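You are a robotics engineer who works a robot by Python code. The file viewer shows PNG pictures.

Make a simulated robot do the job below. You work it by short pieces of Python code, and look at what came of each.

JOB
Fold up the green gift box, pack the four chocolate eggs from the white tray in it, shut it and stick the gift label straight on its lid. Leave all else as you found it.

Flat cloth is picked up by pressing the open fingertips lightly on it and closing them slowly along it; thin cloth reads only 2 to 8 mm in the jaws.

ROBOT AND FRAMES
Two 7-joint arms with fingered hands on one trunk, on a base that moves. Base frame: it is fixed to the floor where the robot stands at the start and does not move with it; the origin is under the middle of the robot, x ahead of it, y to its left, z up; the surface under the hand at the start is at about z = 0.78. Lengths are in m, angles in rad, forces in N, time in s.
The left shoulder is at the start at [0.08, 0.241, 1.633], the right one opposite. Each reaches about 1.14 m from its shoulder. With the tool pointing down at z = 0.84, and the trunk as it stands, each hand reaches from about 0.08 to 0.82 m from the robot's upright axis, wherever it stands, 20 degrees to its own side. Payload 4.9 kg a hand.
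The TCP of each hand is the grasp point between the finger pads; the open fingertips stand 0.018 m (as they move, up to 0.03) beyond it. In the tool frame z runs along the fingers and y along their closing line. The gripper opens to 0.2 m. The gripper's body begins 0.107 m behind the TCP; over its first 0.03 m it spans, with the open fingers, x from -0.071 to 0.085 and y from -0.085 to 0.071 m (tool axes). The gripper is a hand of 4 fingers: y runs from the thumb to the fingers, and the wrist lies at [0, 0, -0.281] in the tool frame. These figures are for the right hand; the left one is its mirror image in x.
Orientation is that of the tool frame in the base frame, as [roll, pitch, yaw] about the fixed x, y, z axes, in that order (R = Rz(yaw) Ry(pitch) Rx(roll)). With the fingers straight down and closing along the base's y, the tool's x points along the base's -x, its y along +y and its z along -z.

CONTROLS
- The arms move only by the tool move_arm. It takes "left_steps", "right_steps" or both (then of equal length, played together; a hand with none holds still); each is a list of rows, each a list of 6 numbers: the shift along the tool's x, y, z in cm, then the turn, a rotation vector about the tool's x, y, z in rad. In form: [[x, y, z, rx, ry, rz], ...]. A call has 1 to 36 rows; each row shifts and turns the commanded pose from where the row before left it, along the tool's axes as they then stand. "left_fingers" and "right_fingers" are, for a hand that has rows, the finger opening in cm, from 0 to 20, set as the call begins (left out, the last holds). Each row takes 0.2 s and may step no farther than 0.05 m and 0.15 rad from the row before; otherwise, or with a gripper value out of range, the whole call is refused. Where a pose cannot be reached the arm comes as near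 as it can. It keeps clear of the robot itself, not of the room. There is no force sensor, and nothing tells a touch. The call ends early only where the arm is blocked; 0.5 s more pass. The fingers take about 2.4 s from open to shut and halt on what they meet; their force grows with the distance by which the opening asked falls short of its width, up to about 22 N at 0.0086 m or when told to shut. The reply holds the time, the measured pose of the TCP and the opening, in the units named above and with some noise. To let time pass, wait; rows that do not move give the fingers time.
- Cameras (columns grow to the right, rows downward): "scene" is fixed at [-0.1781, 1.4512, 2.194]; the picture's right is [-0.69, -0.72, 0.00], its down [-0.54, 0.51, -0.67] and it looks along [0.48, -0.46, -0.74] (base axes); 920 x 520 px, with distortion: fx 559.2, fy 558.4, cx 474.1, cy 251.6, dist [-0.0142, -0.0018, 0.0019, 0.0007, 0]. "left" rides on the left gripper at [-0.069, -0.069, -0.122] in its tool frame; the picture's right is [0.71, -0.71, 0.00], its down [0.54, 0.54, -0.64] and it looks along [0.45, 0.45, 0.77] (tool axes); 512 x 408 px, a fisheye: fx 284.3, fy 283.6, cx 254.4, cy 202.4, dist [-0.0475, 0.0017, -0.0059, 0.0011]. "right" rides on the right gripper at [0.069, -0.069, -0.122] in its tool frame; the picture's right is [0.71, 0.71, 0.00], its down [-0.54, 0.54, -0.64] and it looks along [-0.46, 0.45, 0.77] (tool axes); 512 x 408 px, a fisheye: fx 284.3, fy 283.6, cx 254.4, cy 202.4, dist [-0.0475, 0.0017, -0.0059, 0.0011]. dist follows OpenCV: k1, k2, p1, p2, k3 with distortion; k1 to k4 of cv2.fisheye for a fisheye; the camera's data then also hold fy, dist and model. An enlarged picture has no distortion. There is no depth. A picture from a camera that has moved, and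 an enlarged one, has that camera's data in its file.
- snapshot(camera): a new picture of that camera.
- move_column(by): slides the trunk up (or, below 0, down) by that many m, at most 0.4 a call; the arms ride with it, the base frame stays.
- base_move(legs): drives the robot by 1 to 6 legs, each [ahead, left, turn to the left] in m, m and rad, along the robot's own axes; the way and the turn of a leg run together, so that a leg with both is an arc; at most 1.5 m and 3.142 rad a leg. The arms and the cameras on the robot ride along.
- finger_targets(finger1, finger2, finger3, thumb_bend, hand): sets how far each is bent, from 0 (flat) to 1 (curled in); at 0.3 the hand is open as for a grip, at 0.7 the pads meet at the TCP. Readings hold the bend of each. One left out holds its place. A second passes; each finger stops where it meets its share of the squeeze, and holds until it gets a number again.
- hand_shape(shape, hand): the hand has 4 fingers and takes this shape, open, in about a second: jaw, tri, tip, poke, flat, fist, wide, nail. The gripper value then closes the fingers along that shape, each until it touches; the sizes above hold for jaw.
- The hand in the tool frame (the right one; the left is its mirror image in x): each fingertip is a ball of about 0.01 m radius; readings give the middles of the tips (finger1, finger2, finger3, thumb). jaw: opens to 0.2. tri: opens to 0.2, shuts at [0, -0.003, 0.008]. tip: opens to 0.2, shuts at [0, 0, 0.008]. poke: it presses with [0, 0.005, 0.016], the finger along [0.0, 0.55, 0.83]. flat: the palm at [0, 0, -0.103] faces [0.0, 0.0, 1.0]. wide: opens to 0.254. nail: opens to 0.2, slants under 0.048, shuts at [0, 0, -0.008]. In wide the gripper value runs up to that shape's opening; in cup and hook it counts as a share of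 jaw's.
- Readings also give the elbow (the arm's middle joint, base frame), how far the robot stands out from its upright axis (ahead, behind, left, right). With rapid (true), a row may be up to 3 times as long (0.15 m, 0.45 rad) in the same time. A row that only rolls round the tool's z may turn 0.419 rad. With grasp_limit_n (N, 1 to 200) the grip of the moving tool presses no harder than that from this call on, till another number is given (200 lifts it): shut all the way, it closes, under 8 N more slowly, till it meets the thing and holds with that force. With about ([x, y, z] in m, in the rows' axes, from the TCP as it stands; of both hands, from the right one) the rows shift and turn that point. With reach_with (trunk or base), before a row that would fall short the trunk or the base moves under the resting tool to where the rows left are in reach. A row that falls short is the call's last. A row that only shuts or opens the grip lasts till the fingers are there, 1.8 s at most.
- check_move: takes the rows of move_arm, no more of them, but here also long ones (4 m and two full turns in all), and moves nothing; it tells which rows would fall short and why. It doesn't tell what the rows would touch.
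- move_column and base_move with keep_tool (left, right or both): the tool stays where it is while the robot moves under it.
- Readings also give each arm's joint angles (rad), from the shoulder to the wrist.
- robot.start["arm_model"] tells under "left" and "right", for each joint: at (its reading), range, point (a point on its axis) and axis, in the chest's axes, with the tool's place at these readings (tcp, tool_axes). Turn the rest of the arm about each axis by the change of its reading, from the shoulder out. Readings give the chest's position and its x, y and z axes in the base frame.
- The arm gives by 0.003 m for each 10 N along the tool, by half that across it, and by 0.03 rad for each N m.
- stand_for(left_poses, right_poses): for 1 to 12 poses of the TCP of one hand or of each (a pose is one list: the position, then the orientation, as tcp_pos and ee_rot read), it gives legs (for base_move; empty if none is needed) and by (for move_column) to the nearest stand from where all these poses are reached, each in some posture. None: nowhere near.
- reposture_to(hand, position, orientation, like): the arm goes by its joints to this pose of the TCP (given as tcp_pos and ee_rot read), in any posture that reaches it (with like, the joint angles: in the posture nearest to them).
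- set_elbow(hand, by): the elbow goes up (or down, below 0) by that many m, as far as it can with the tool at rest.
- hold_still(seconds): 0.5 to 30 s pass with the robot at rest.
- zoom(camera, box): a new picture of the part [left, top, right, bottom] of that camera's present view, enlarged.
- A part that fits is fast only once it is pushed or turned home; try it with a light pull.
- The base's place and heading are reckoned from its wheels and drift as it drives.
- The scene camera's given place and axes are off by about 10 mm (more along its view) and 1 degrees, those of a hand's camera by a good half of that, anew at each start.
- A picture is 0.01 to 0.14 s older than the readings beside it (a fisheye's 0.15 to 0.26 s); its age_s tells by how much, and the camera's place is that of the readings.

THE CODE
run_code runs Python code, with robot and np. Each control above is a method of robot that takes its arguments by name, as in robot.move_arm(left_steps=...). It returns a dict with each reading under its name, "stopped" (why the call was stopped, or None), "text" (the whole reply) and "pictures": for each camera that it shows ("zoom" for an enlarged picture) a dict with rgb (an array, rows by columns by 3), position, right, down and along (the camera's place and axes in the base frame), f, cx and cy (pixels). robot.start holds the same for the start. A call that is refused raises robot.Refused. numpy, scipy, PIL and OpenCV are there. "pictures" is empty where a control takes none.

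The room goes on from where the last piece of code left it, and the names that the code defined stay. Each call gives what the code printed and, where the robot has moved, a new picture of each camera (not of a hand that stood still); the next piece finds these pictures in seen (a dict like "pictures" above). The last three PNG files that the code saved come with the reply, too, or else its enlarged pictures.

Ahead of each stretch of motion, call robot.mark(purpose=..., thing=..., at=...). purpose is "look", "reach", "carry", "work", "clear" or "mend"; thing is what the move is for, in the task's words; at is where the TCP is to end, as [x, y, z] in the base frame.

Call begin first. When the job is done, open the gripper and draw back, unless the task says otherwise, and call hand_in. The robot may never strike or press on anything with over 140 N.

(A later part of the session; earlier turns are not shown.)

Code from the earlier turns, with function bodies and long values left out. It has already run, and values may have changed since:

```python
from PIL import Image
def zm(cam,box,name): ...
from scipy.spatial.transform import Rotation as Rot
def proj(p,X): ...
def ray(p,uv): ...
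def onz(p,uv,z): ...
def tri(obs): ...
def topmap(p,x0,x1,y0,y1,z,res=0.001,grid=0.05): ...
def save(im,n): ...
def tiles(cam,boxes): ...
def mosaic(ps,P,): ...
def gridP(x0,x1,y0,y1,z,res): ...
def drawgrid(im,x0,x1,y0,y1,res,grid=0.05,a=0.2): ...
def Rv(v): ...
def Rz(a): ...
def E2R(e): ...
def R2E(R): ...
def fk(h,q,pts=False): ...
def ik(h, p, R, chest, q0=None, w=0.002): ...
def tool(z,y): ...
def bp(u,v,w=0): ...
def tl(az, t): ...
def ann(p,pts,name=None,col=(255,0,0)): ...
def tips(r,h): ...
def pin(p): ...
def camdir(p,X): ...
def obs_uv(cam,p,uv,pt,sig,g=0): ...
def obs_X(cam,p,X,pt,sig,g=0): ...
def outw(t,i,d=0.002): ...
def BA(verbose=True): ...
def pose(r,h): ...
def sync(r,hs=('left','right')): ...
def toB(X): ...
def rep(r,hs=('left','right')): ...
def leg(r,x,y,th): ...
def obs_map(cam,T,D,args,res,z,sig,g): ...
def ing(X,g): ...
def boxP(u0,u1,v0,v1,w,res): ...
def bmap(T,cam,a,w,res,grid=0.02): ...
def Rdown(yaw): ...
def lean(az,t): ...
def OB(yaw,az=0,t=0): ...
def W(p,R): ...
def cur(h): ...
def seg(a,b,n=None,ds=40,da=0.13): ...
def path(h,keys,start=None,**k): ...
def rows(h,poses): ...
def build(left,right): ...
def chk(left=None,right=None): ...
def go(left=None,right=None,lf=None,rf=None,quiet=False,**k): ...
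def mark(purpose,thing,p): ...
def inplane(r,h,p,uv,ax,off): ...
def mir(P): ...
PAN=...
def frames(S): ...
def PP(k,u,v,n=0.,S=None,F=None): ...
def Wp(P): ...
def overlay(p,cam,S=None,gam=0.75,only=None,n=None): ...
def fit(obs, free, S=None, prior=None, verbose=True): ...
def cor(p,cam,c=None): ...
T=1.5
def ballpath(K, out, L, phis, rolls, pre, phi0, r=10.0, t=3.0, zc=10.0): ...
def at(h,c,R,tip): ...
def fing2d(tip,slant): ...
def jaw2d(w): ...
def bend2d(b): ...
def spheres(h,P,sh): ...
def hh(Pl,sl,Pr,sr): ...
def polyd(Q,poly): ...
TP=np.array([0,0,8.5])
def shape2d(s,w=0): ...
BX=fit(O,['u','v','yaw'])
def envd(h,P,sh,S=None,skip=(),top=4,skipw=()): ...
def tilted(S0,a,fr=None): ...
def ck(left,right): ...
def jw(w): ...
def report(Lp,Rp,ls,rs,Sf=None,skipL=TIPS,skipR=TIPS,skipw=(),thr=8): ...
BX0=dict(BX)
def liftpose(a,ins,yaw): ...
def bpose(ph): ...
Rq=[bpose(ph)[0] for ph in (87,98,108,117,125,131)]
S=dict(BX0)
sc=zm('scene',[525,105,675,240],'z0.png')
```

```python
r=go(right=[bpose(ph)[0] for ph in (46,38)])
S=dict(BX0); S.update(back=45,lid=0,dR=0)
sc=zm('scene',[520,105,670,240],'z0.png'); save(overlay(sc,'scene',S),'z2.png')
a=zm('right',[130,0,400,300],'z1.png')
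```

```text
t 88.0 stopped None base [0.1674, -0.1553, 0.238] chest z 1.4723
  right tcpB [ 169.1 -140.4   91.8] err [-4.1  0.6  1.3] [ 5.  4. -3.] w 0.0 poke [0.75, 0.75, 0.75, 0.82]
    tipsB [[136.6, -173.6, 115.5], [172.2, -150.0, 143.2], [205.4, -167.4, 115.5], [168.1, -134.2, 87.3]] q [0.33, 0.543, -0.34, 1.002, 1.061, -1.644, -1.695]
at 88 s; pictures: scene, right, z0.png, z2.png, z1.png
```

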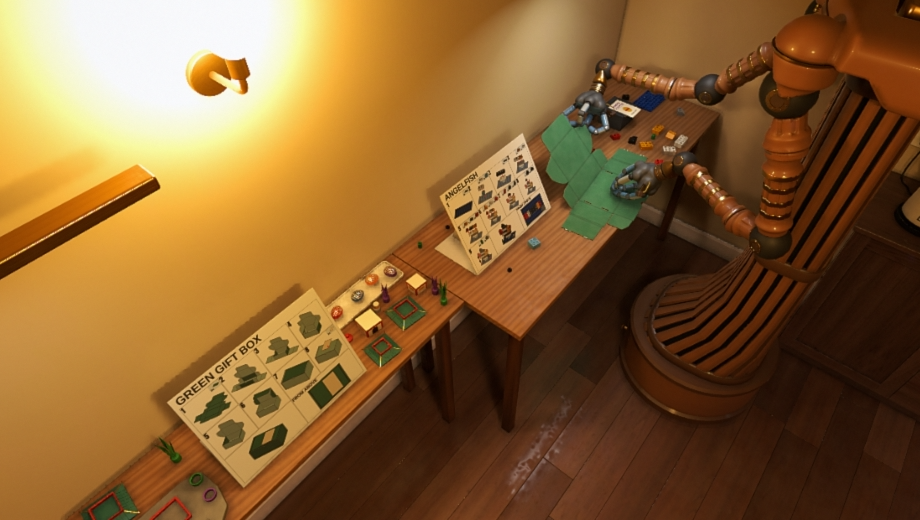

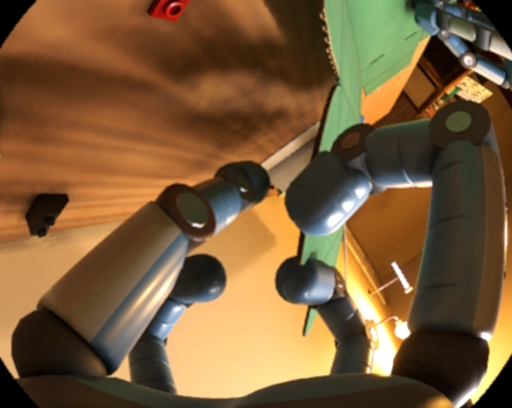

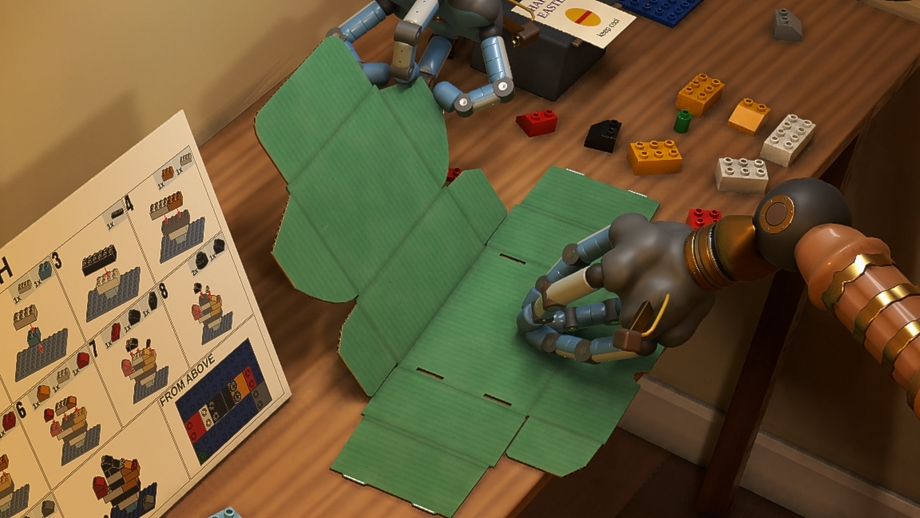

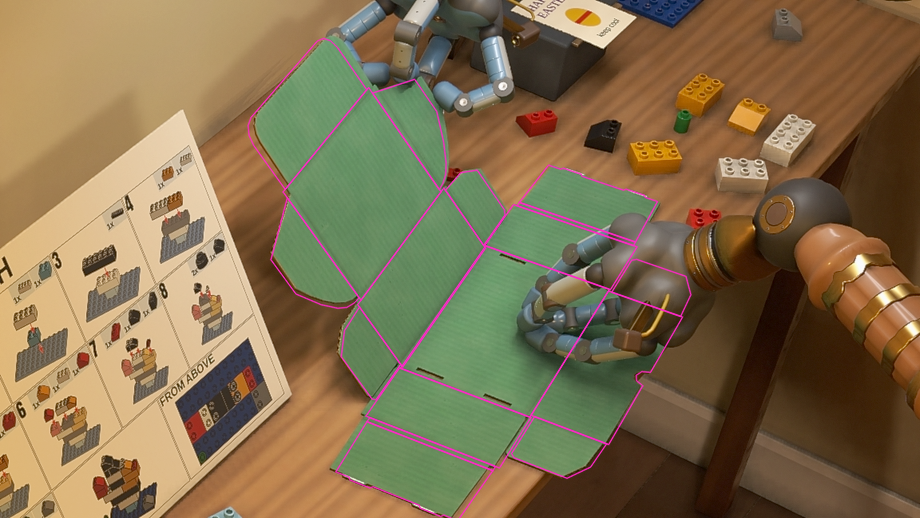

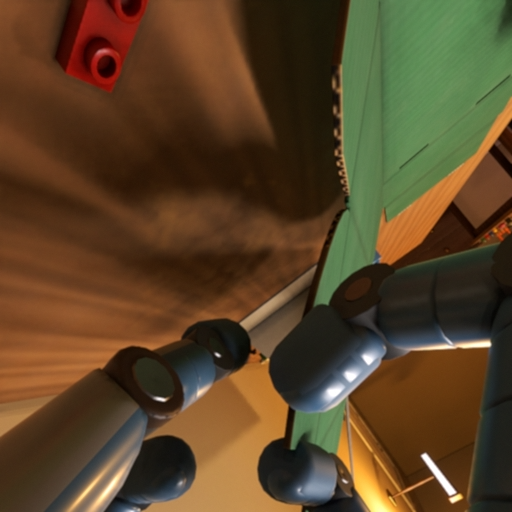

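```python
O=[('scene',sc,(431,374),'base',(35,102,T)),('scene',sc,(497,399),'base',(-35,102,T)),('scene',sc,(331,469),'iL',(60.5,269,T)),('scene',sc,(513,258),'base',(35,-102,T)),
('scene',sc,(551,168),'iR',(60.5,-269,T)),('scene',sc,(657,201),'iR',(-60.5,-269,T)),('scene',sc,(570,476),'eFL',(-126,167,T)),('scene',sc,(273,256),'dL',(243,166.5,T)),('scene',sc,(340,350),'eBL',(126,167,T)),('scene',sc,(288,187),'lid',(276,97.5,T))]
BX.update(back=47,front=0); BX=fit(O,['u','v','yaw','back','lid']); BX0=dict(BX); BX0.update(back=0,lid=0)
def lowmid(R,w):  # tool-frame middle of the two lowest diagonal fingertips
    r_=w/2+10; z=8 if w<=200 else 8-17*(w-200)/54
    A=np.array([[r_,0,z],[0,r_,z],[-r_,0,z],[0,-r_,z]]); i=np.argsort((A@R.T)[:,2])[:2]; return A[i].mean(0)
yw=BX['yaw']
RL=OB(-45+yw,90+yw,48); cL=PP('iL',0,252,1.5+12); PL=at('left',cL,RL,lowmid(RL,90))
pl,Rl=cur('left')
Lp=path('left',[(pl+[-3,3,25],Rl,1),((-75,130,85),OB(-85,135,38),6),(PL[0]+[0,0,25],RL,6),(PL[0]+[0,0,4],RL,1),(PL[0]+[0,0,-5],RL,2)])
def bpose(ph):
    S=dict(BX0); S['back']=ph
    ln=np.interp(ph,[17,25,60,120,150,170],[36,40,70,70,45,35]); az=np.interp(ph,[17,60,120,170],[-85,-84,-84,-90])
    ub=np.interp(ph,[17,90,125,170],[222,212,212,168]); vb=np.interp(ph,[120,170],[-143,-80])
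    return at('right',PP('lid',ub,vb,-12.5,S=S),OB(180+az,az,ln),TP),S
Rp=[bpose(43)[0]]*1
report(Lp,Rp,lambda i:jw(90),shape2d('poke'),thr=10,skipw=('dR',))
phs=[52,62,73,85,97,109,120,129,137,145,152,158,163,167]
Rq=[bpose(p)[0] for p in phs]
report([Lp[-1]],Rq,jw(90),shape2d('poke'),lambda i:bpose(phs[i])[1],thr=8,skipw=('iL','table'))
print(ck(Lp,Rp)); chk(Lp,Rp*len(Lp)+Rq)
```

```text
{'u': -32.5, 'v': -3.8, 'yaw': 3.0, 'back': 46.6, 'lid': 0.2} res [0.5 2.2 1.7 0.4 4.1 1.8 5.3 1.2 3.6 0.7]
0 [('L', 0.8, 'f2d', 'base'), ('L', 0.8, 'f2d', 'front'), ('L', 2.5, 'f2dT', 'table')]
1 [('L', 4.1, 'f1d', 'front'), ('L', 5.6, 'f1d', 'base'), ('L', 5.7, 'f1dT', 'table')]
2 [('L', 9.1, 'f1d', 'front')]
13 [('L', 5.8, 'f3d', 'iL'), ('L', 8.0, 'f3dT', 'table')]
14 [('L', 1.3, 'f3d', 'iL'), ('L', 3.5, 'f3dT', 'table')]
15 [('L', -3.2, 'f3d', 'iL'), ('L', -1.0, 'f3dT', 'table')]
rows 16
0 [('R', 3.2, 'thd', 'dR')]
1 [('R', 3.9, 'thd', 'dR')]
2 [('R', 3.6, 'thd', 'dR')]
3 [('R', 3.2, 'thd', 'dR')]
4 [('R', 2.6, 'thd', 'dR')]
5 [('R', 1.6, 'thd', 'dR')]
6 [('R', 0.4, 'thd', 'dR')]
7 [('R', -3.1, 'f1d', 'dR')]
8 [('R', -10.0, 'f1d', 'dR')]
9 [('R', -10.2, 'f1m', 'dR')]
10 [('R', -3.8, 'f1m', 'dR')]
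11 [('R', 2.2, 'thd', 'dR'), ('R', 4.5, 'thd', 'lid')]
12 [('R', 2.3, 'thd', 'dR'), ('R', 2.5, 'thd', 'lid')]
13 [('R', 2.5, 'thd', 'lid'), ('R', 2.8, 'thd', 'dR')]
rows 14
every row is in reach
left_steps 30 max step 2.54 0.19
right_steps 30 max step 3.07 0.135
every row is in reach
left fingertips at the last pose, as now bent (base frame): [[0.604, 0.194, 0.822], [0.616, 0.198, 0.821], [0.616, 0.208, 0.811], [0.603, 0.203, 0.813]]
right fingertips at the last pose, as now bent (base frame): [[0.637, -0.14, 0.855], [0.666, -0.106, 0.876], [0.704, -0.124, 0.855], [0.665, -0.105, 0.818]]
at 88 s; pictures: scene
```

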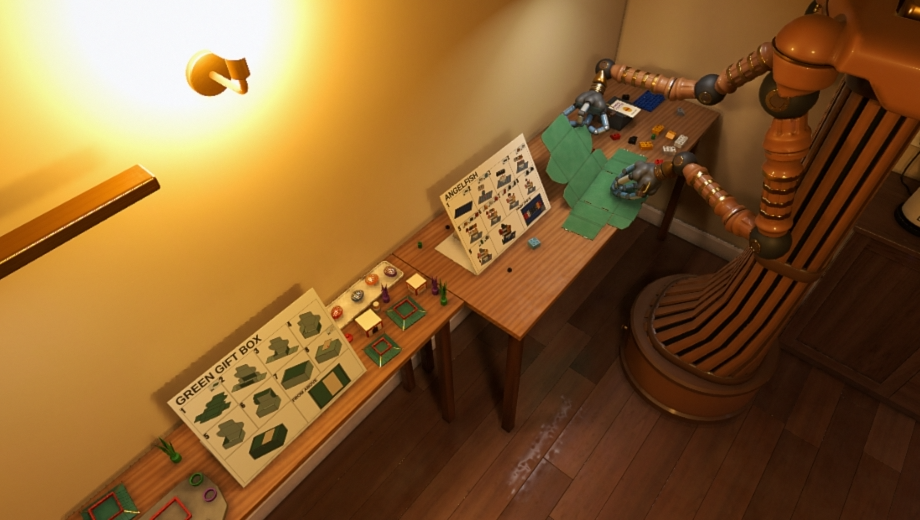

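```python
def bpose(ph):
    S=dict(BX0); S['back']=ph
    ln=np.interp(ph,[17,25,60,110,145,170],[36,40,70,70,45,30]); az=np.interp(ph,[17,60,110,140,170],[-85,-84,-83,-74,-80])
    ub=np.interp(ph,[17,90,135,170],[222,212,212,170]); vb=np.interp(ph,[135,170],[-143,-84])
    return at('right',PP('lid',ub,vb,-12.5,S=S),OB(180+az,az,ln),TP),S
L1=path('left',[(pl+[-3,8,40],Rl,2)])
L2=path('left',[((-75,130,90),OB(-85,135,38),7),(PL[0]+[0,0,25],RL,8),(PL[0]+[0,0,4],RL,1),(PL[0]+[0,0,-5],RL,2)],start=L1[-1])
Rq=[bpose(p)[0] for p in phs]
report([L2[-1]],Rq,jw(90),shape2d('poke'),lambda i:bpose(phs[i])[1],thr=2,skipw=('iL','table'))
chk(L1+L2,[bpose(42)[0]]*len(L1+L2)+Rq)
```

```text
5 [('R', 1.9, 'thd', 'dR')]
9 [('R', 1.0, 'f1d', 'dR')]
10 [('R', 0.6, 'f1m', 'dR')]
rows 14
left_steps 34 max step 2.1 0.163
right_steps 34 max step 3.07 0.15
every row is in reach
left fingertips at the last pose, as now bent (base frame): [[0.604, 0.194, 0.822], [0.616, 0.198, 0.821], [0.616, 0.208, 0.811], [0.603, 0.202, 0.813]]
right fingertips at the last pose, as now bent (base frame): [[0.642, -0.147, 0.857], [0.663, -0.107, 0.876], [0.705, -0.12, 0.857], [0.664, -0.111, 0.818]]
at 88 s; pictures: scene
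```

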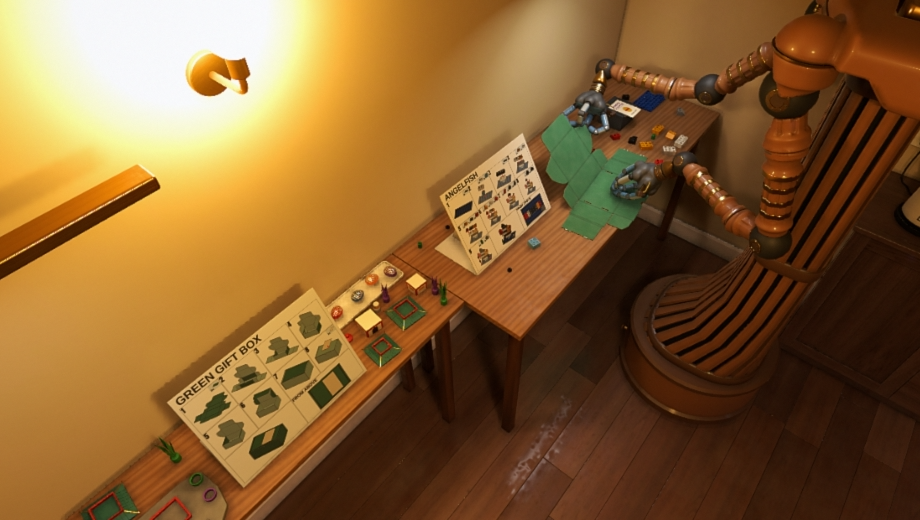

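```python
def build(left,right):
    n=max(len(left or []),len(right or [])); D={h:list(ps)+[ps[-1]]*(n-len(ps)) for h,ps in (('left',left),('right',right)) if ps}
    prev={h:cur(h) for h in D}; out={h:[] for h in D}
    for i in range(n):
        m=1
        for h in D:
            a,b=prev[h],D[h][i]; m=max(m,int(np.ceil(max(np.linalg.norm(np.array(b[0])-a[0])/48,np.linalg.norm(Rot.from_matrix(b[1]@a[1].T).as_rotvec())/0.148))))
        for h in D: out[h]+=seg(prev[h],D[h][i],m); prev[h]=D[h][i]
    kw={}; end={}
    for h in D: kw[h+'_steps'],end[h]=rows(h,out[h])
    return kw,end
L2=path('left',[((-75,130,90),OB(-85,135,38),8),(PL[0]+[0,0,25],RL,9),(PL[0]+[0,0,4],RL,1),(PL[0]+[0,0,-5],RL,2)],start=L1[-1])
mark('reach','green gift box: hold the left side wall',PL[0])
go(L1,[bpose(41)[0],bpose(44)[0]],quiet=True)
r=go(L2,lf=9); print(r['left_fingertips'])
sc=zm('scene',[515,105,675,250],'z0.png'); save(overlay(sc,'scene'),'z2.png')
```

```text
t 93.8 stopped None base [0.1673, -0.1553, 0.238] chest z 1.4718
  left tcpB [-45.3 229.   47.9] err [-1.1  2.9  4.1] [ 2.  9. -7.] w 0.0892 wide [0.52, 0.52, 0.53, 0.52]
    tipsB [[-82.5, 195.1, 71.4], [-5.3, 198.6, 69.9], [-8.1, 249.6, 14.4], [-83.4, 246.6, 16.2]] q [0.276, 0.042, 0.206, 1.604, 0.794, -1.95, -1.033]
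[[-0.0549, -0.0001, 0.0083], [0.0002, 0.0541, 0.0088], [0.0535, 0.0007, 0.0082], [-0.0002, -0.0521, 0.0072]]
at 94 s; pictures: scene, right, left, z0.png, z2.png
```

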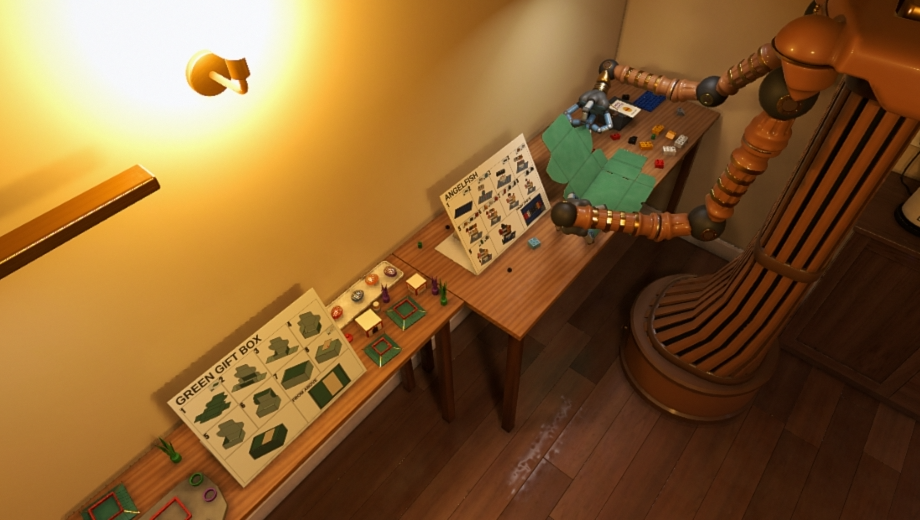

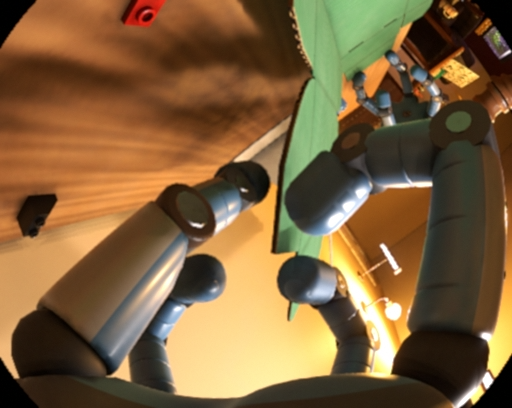

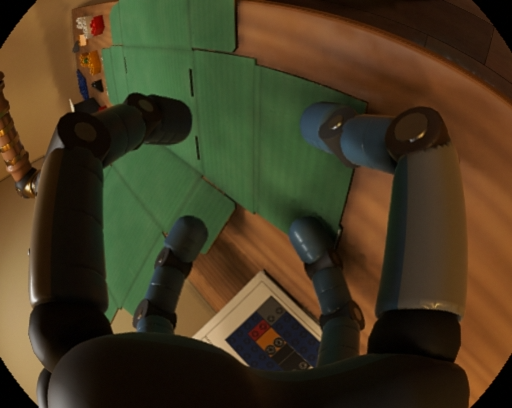

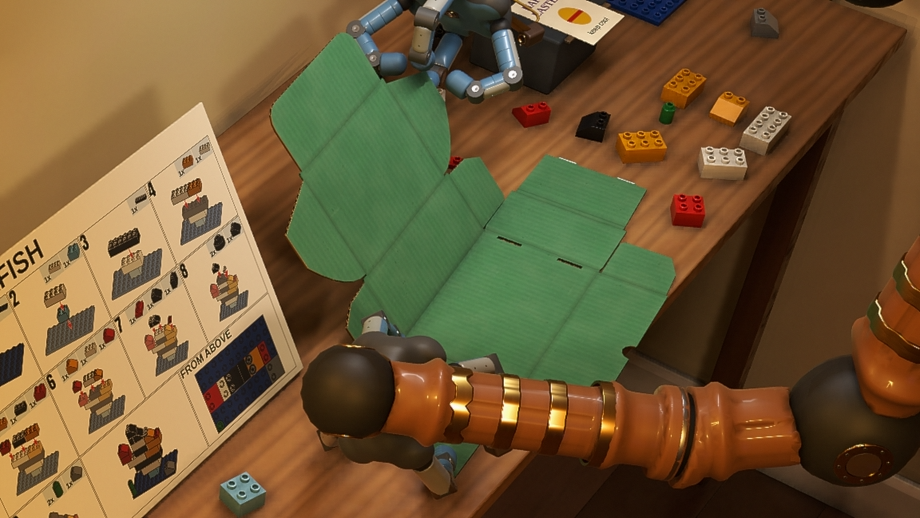

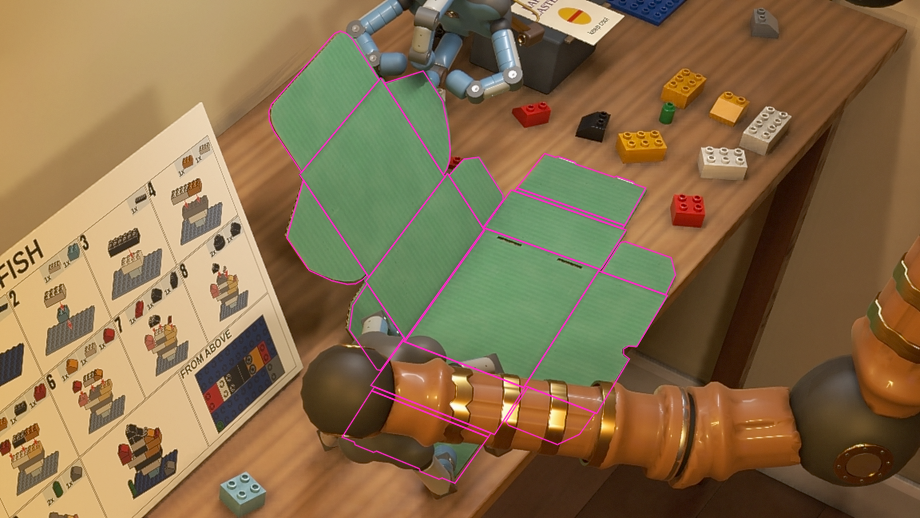

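```python
pl,Rl=cur('left')
mark('work','green gift box: fold the back wall over',Rq[-1][0])
r=go([(pl+[0,0,-2],Rl)],Rq)
S=dict(BX0); S.update(back=165,lid=3)
sc=zm('scene',[545,125,695,250],'z0.png'); save(overlay(sc,'scene',S),'z2.png')
a=zm('left',[60,20,330,290],'z0.png'); save(overlay(a,'left',S),'z1.png')
```

```text
t 97.2 stopped None base [0.1673, -0.1552, 0.238] chest z 1.4727
  left tcpB [-43.8 229.7  49.4] err [0.5 3.7 7.6] [ 13.   4. -10.] w 0.0901 wide [0.52, 0.52, 0.52, 0.52]
    tipsB [[-81.2, 195.7, 72.4], [-4.0, 199.1, 71.3], [-6.1, 252.2, 15.2], [-83.0, 248.3, 16.1]] q [0.274, 0.049, 0.204, 1.599, 0.785, -1.946, -1.037]
  right tcpB [-63.4 -99.5  52.5] err [-4.8  0.5  8.3] [ 3. -2.  5.] w 0.0 poke [0.75, 0.75, 0.75, 0.84]
    tipsB [[-94.5, -126.3, 84.6], [-65.5, -91.1, 102.5], [-26.6, -113.3, 85.2], [-64.7, -93.1, 52.4]] q [0.689, -0.045, -0.7, 1.812, 0.541, -1.838, -1.616]
at 97 s; pictures: scene, right, z2.png, z0.png, z1.png
```

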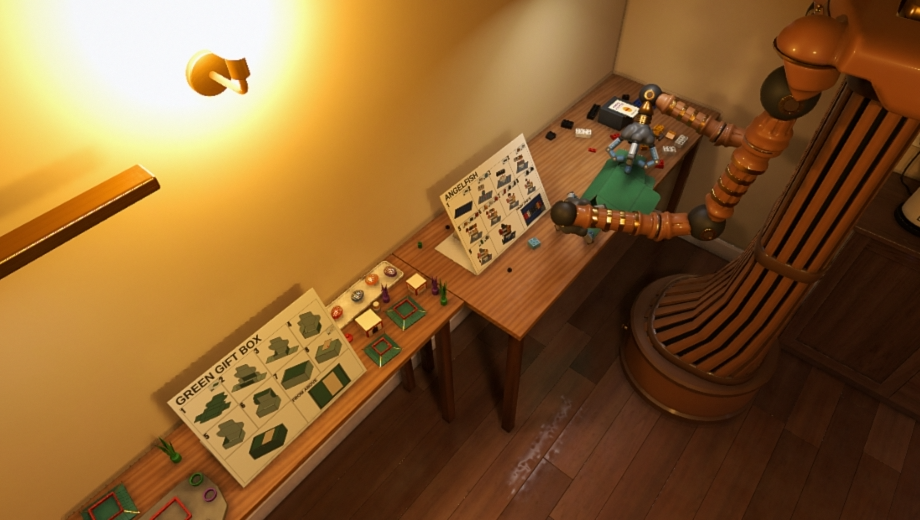

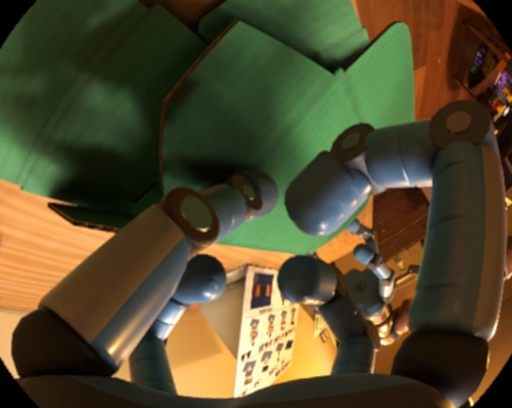

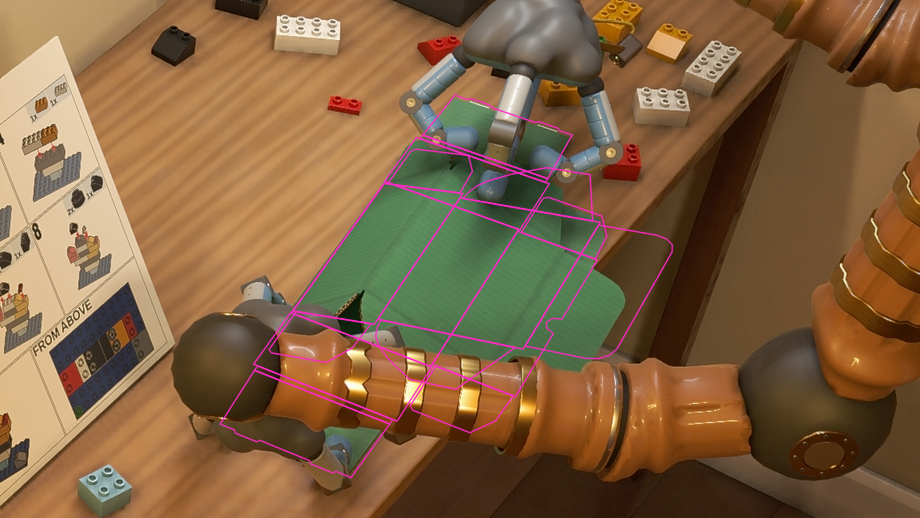

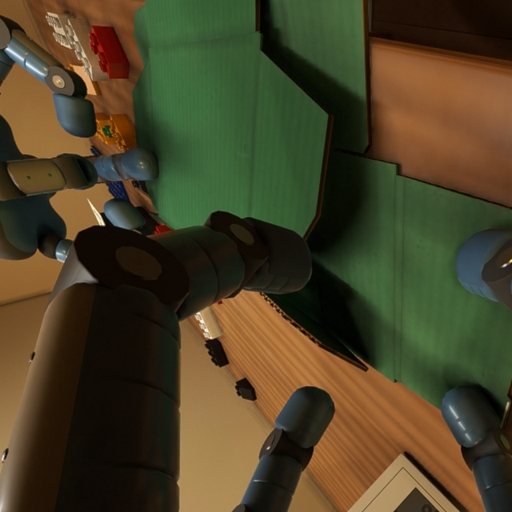

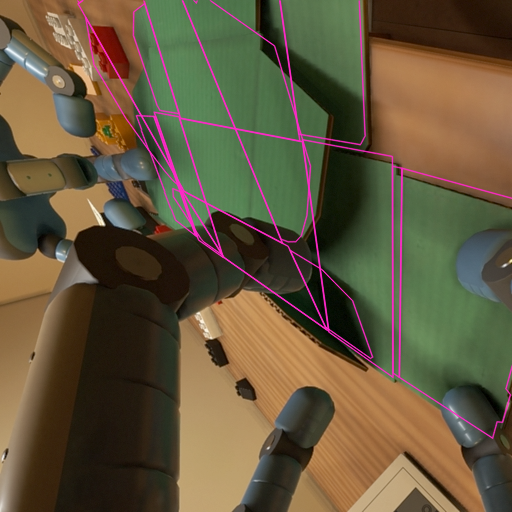

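```python
sc2=zm('scene',[580,160,670,225],'z1.png')
b=zm('right',[20,0,440,300],'z0.png')
S=dict(BX0); S.update(back=130,lid=62)
save(overlay(sc2,'scene',S),'z2.png'); save(np.hstack([overlay(a,'left',S),overlay(b,'right',S)]),'z3.png')
```

```text
at 97 s; pictures: z0.png, z2.png, z3.png
```

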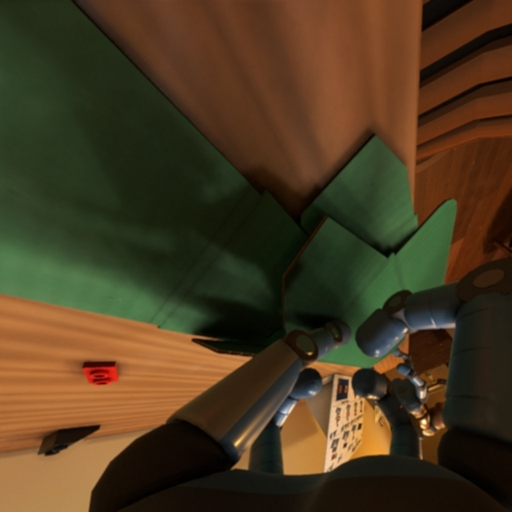

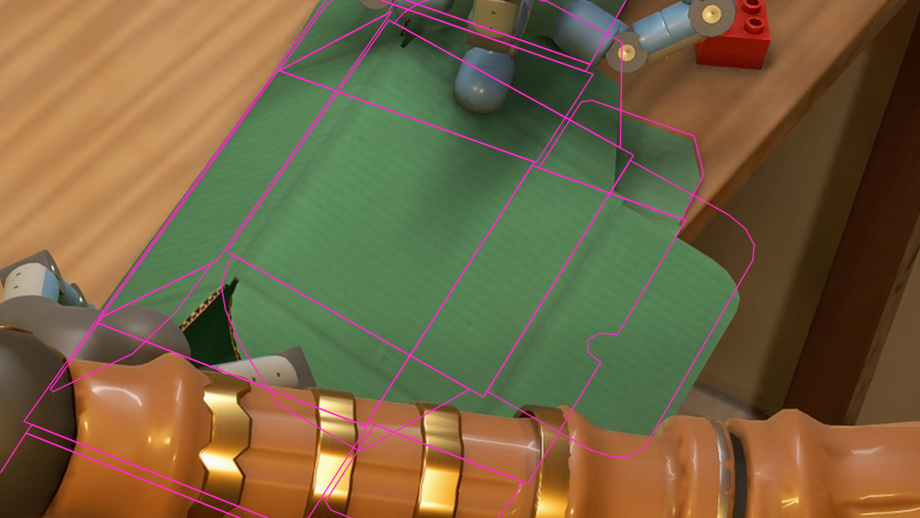

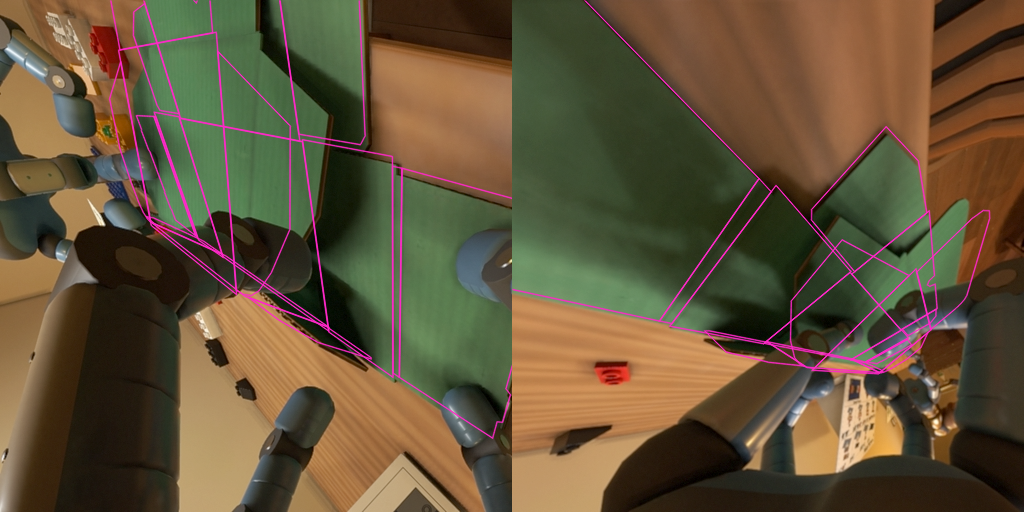

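```python
def rpose(s):
    S=dict(BX0); S['back']=np.interp(s,[0,1],[133,48]); S['lid']=np.interp(s,[0,0.25,1],[64,52,24]); tot=S['back']+S['lid']
    ln=np.interp(tot,[72,115,150,195],[70,66,42,31]); az=np.interp(tot,[72,115,150,195],[-82,-78,-72,-79])
    ub=np.interp(s,[0,0.35],[194,210]); vb=np.interp(s,[0,0.35],[-90,-143])
    return at('right',PP('lid',ub,vb,-12.5,S=S),OB(180+az,az,ln),TP),S
print(rpose(0)[0][0],cur('right')[0])
ss=[0.03,0.1,0.18,0.27,0.37,0.48,0.6,0.72,0.84,0.93,1.0]
Rq=[rpose(s)[0] for s in ss]
report(None,Rq,jw(90),shape2d('poke'),lambda i:rpose(ss[i])[1],thr=1.5)
print(ck(None,Rq))
```

```text
[ -61.17934886 -100.95333172   62.51292085] [-58.59861501 -99.98018421  44.19597162]
rows 11
every row is in reach
at 97 s; pictures: scene
```

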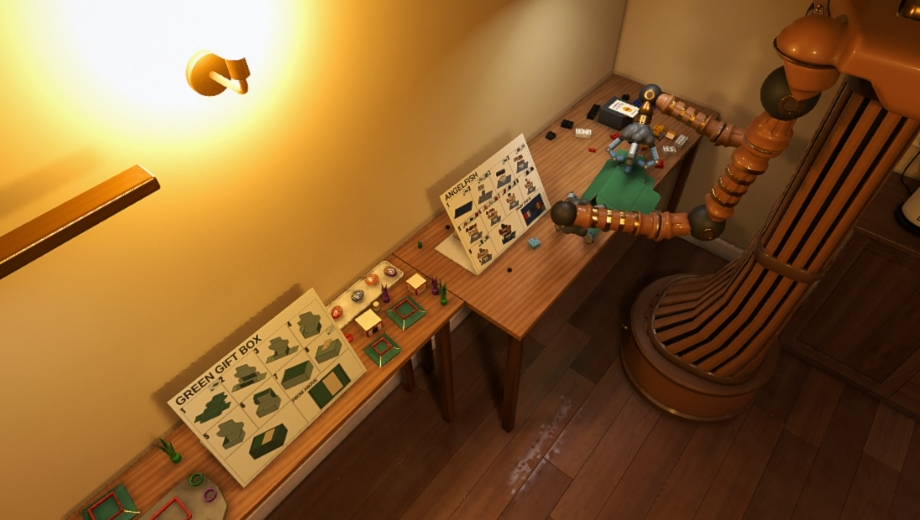

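```python
mark('clear','green gift box: let the back wall spring back',Rq[-1][0])
r=go(right=Rq)
S=dict(BX0); S.update(back=55,lid=28)
sc=zm('scene',[525,105,675,240],'z0.png'); save(overlay(sc,'scene',S),'z2.png')
a=zm('right',[130,0,400,300],'z0.png'); save(overlay(a,'right',S),'z1.png')
```

```text
t 100.4 stopped None base [0.1674, -0.1552, 0.238] chest z 1.4723
  right tcpB [ 127.4 -146.8  122.2] err [-2.7  0.9  2.2] [2. 0. 5.] w 0.0 poke [0.75, 0.75, 0.75, 0.82]
    tipsB [[97.5, -187.6, 134.9], [130.6, -170.8, 166.9], [165.9, -177.9, 135.1], [126.2, -140.0, 119.7]] q [0.494, 0.536, -0.522, 0.922, 1.449, -1.714, -1.808]
at 100 s; pictures: scene, right, z2.png, z0.png, z1.png
```

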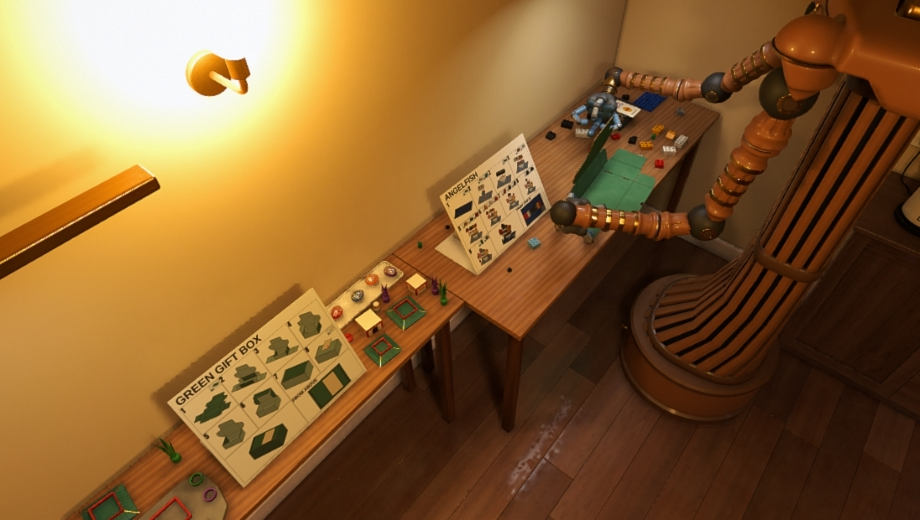

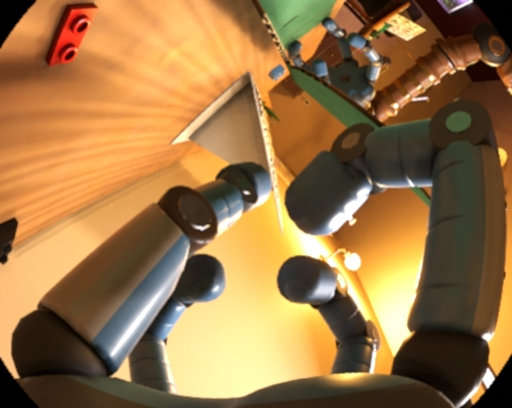

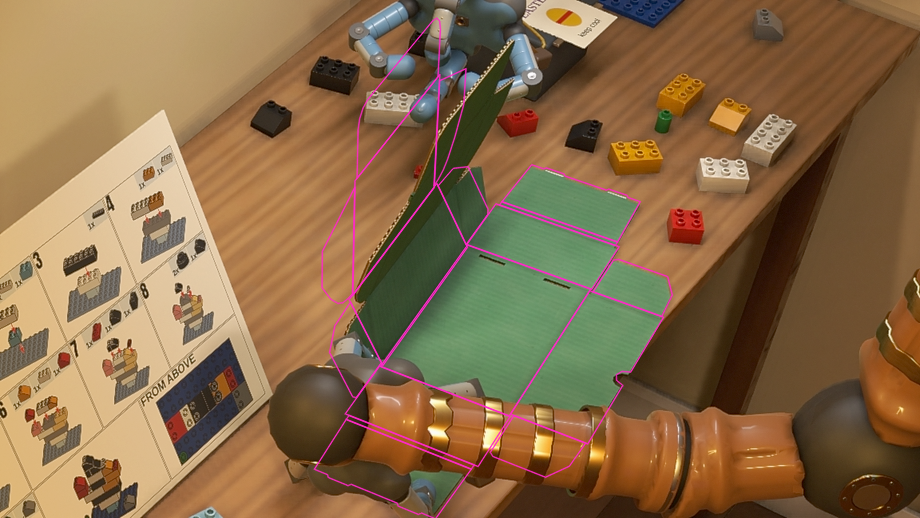

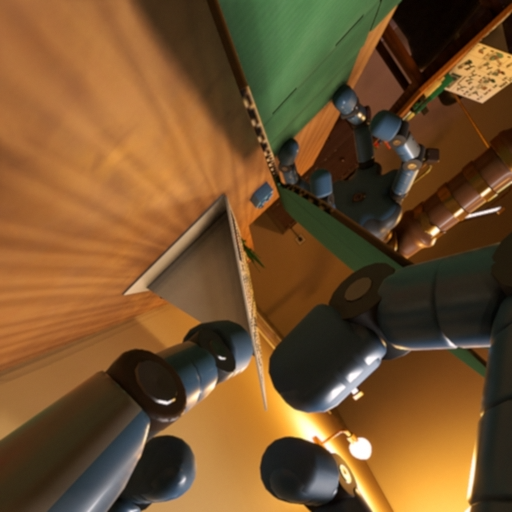

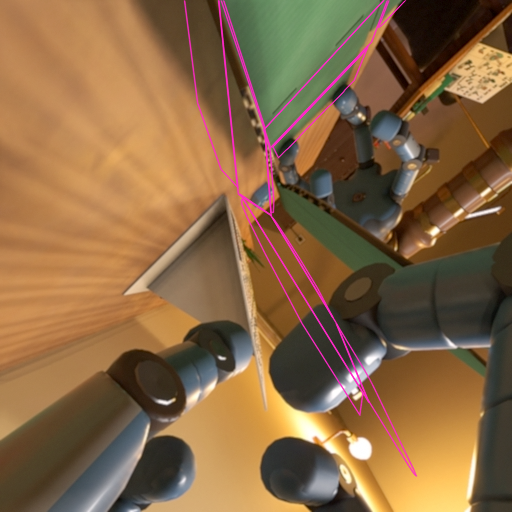

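```python
import inspect
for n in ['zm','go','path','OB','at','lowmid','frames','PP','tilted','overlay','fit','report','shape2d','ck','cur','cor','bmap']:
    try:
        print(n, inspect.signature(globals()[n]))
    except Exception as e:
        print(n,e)
print(BX)
print(PAN)
sc=zm('scene',[500,85,700,265],'sc')
a=robot.snapshot(camera='right')['pictures']['right']
b=robot.snapshot(camera='left')['pictures']['left']
from PIL import Image
Image.fromarray(np.hstack([b['rgb'],a['rgb']])).resize((2048,816)).save('hands.png')
```

```text
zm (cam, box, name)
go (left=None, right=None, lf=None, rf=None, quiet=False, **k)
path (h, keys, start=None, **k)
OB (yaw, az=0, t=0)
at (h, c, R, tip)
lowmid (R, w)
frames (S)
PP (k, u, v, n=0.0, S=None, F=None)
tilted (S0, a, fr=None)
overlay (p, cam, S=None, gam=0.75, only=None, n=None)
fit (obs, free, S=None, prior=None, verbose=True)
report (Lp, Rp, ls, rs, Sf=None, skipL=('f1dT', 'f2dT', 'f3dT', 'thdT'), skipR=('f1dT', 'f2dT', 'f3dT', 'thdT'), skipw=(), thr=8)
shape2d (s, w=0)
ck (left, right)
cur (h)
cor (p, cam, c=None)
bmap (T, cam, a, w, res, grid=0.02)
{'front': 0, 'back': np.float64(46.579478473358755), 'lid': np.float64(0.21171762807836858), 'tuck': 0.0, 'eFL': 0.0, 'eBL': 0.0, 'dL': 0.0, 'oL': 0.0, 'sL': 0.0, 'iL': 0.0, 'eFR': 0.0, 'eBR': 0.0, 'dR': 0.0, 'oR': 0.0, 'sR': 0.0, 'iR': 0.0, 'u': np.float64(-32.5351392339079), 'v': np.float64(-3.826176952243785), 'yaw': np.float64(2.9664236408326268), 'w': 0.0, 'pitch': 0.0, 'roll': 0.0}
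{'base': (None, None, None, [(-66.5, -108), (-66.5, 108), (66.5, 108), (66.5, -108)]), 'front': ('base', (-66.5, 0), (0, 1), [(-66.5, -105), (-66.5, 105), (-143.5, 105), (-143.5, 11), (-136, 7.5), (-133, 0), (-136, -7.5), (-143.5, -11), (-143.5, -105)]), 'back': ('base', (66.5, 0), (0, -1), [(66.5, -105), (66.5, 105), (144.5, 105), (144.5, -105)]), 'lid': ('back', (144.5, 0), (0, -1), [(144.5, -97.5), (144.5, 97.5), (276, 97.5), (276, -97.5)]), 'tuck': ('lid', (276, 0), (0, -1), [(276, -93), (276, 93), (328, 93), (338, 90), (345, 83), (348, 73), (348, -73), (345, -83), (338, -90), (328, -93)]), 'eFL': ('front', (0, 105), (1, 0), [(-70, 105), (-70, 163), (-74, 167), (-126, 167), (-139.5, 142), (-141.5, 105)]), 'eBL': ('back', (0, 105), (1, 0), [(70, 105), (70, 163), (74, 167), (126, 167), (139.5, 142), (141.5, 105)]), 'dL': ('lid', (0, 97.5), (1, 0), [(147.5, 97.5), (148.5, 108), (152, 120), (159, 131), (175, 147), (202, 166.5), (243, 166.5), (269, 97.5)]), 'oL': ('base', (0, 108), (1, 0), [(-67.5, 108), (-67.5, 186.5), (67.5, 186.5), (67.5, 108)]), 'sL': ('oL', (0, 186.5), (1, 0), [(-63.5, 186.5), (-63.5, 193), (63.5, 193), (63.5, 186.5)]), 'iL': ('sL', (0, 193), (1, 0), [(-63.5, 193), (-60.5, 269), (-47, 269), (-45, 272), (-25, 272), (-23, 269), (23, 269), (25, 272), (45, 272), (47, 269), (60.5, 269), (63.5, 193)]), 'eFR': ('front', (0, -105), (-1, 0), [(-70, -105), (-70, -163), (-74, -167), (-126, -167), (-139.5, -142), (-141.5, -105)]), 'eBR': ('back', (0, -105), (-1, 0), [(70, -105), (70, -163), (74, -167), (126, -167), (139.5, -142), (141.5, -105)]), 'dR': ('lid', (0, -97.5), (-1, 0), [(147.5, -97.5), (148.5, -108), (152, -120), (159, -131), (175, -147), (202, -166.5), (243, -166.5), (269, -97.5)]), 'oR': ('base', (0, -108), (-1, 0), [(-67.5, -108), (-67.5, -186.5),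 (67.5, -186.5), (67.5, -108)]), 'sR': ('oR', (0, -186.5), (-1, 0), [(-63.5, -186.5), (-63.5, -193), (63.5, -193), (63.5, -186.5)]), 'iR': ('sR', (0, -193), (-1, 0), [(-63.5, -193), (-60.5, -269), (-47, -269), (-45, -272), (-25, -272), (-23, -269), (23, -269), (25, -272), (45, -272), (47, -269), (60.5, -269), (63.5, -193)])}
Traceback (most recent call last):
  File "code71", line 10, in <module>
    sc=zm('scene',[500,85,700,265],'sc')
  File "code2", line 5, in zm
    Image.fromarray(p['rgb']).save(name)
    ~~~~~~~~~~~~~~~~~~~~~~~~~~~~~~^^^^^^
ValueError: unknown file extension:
at 100 s; pictures: 265_zoom.png
```

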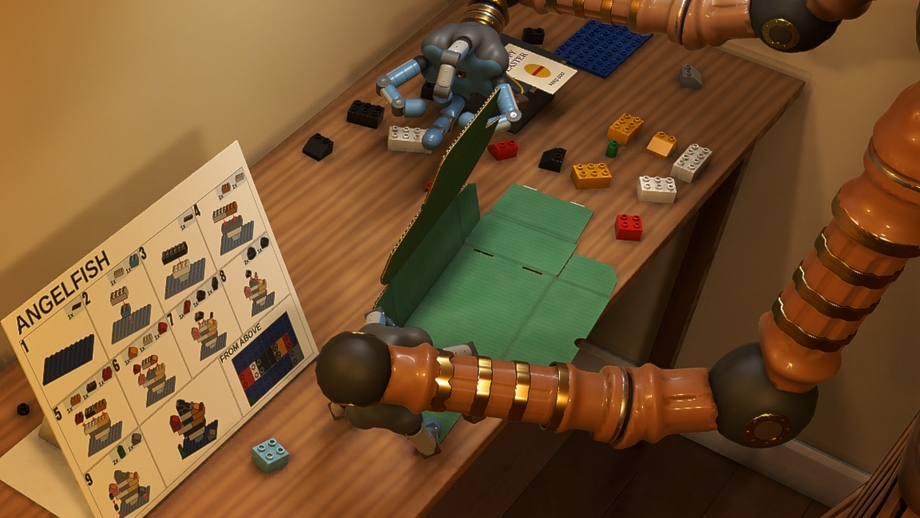

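```python
from PIL import Image
sc=zm('scene',[525,105,675,240],'sc.png')
a=robot.snapshot(camera='right')['pictures']['right']
b=robot.snapshot(camera='left')['pictures']['left']
S=dict(BX); S['back']=72; S['lid']=38
o1=overlay(sc,'scene',S); o2=overlay(a,'right',S); o3=overlay(b,'left',S)
print(type(o1), np.shape(o1), np.shape(o2))
Image.fromarray(np.asarray(o1)).save('o1.png')
Image.fromarray(np.hstack([np.asarray(o3),np.asarray(o2)])).resize((2048,816)).save('hands.png')
```

```text
<class 'numpy.ndarray'> (518, 920, 3) (408, 512, 3)
at 100 s; pictures: sc.png, o1.png
```

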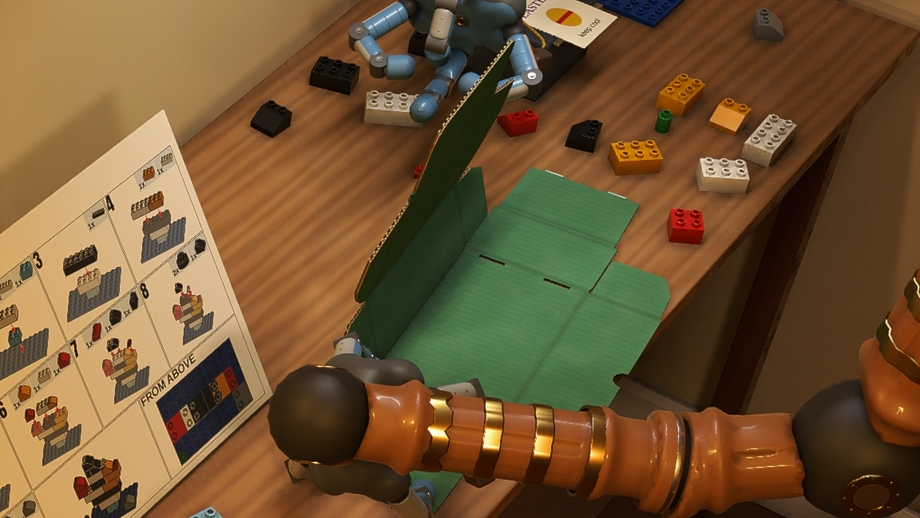

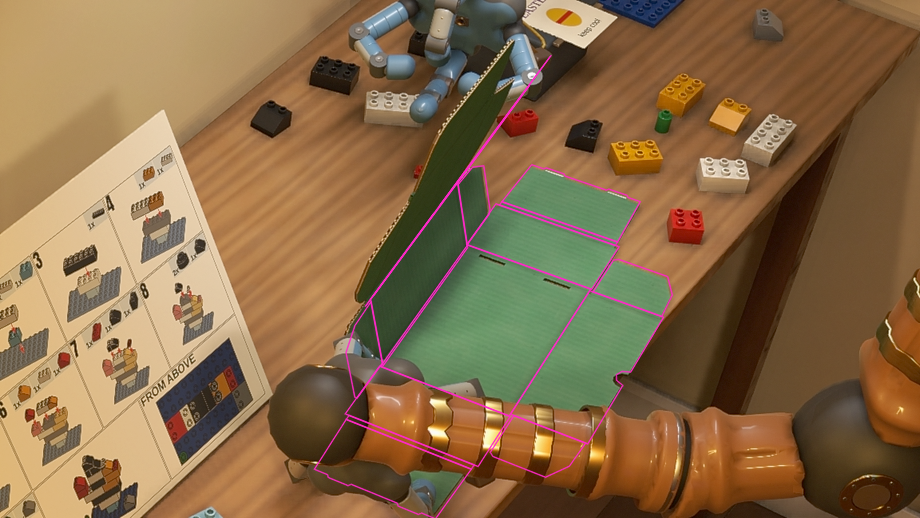

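```python
S=dict(BX); S['back']=70; S['lid']=28
o1=overlay(sc,'scene',S); o2=overlay(a,'right',S); o3=overlay(b,'left',S)
Image.fromarray(np.asarray(o1)).save('o1.png')
Image.fromarray(np.hstack([np.asarray(o3),np.asarray(o2)])).resize((2048,816)).save('hands2.png')
```

```text
at 100 s; pictures: o1.png
```

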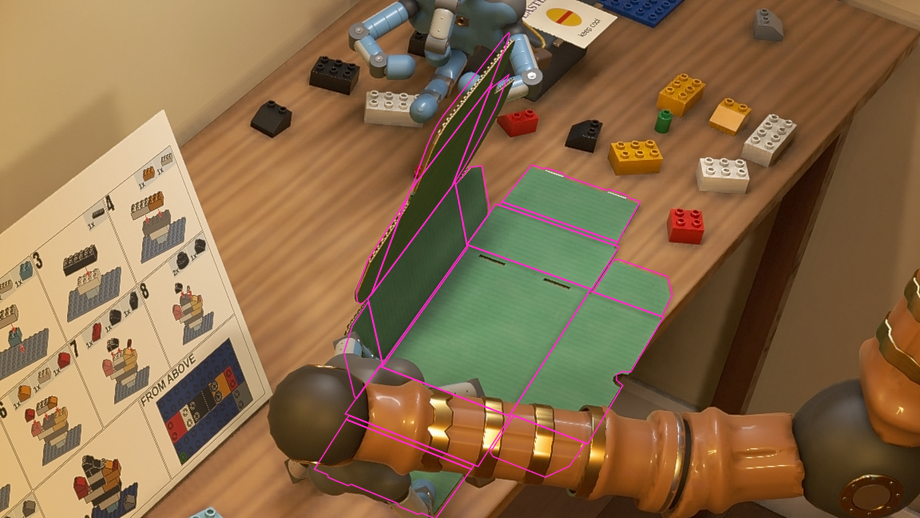

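```python
S=dict(BX); S['back']=70; S['lid']=29.5
o2=overlay(a,'right',S); o3=overlay(b,'left',S)
Image.fromarray(np.asarray(o2)).resize((1024,816)).save('o2.png')
Image.fromarray(np.asarray(o3)).resize((1024,816)).save('o3.png')
print(cur('left'),cur('right'))
```

```text
(array([-44.237277  , 226.08514032,  41.75459585]), array([[ 0.68167359,  0.73064497,  0.03845829],
       [ 0.50910608, -0.43591949, -0.74214904],
       [-0.52548275,  0.52548275, -0.66913061]])) (array([ 130.09575668, -147.73911869,  120.00395699]), array([[-9.90268069e-01, -4.76000039e-02, -1.30779936e-01],
       [-1.39173101e-01,  3.38691627e-01,  9.30547597e-01],
       [ 1.06208252e-16,  9.39692621e-01, -3.42020143e-01]]))
at 100 s; pictures: o2.png, o3.png
```

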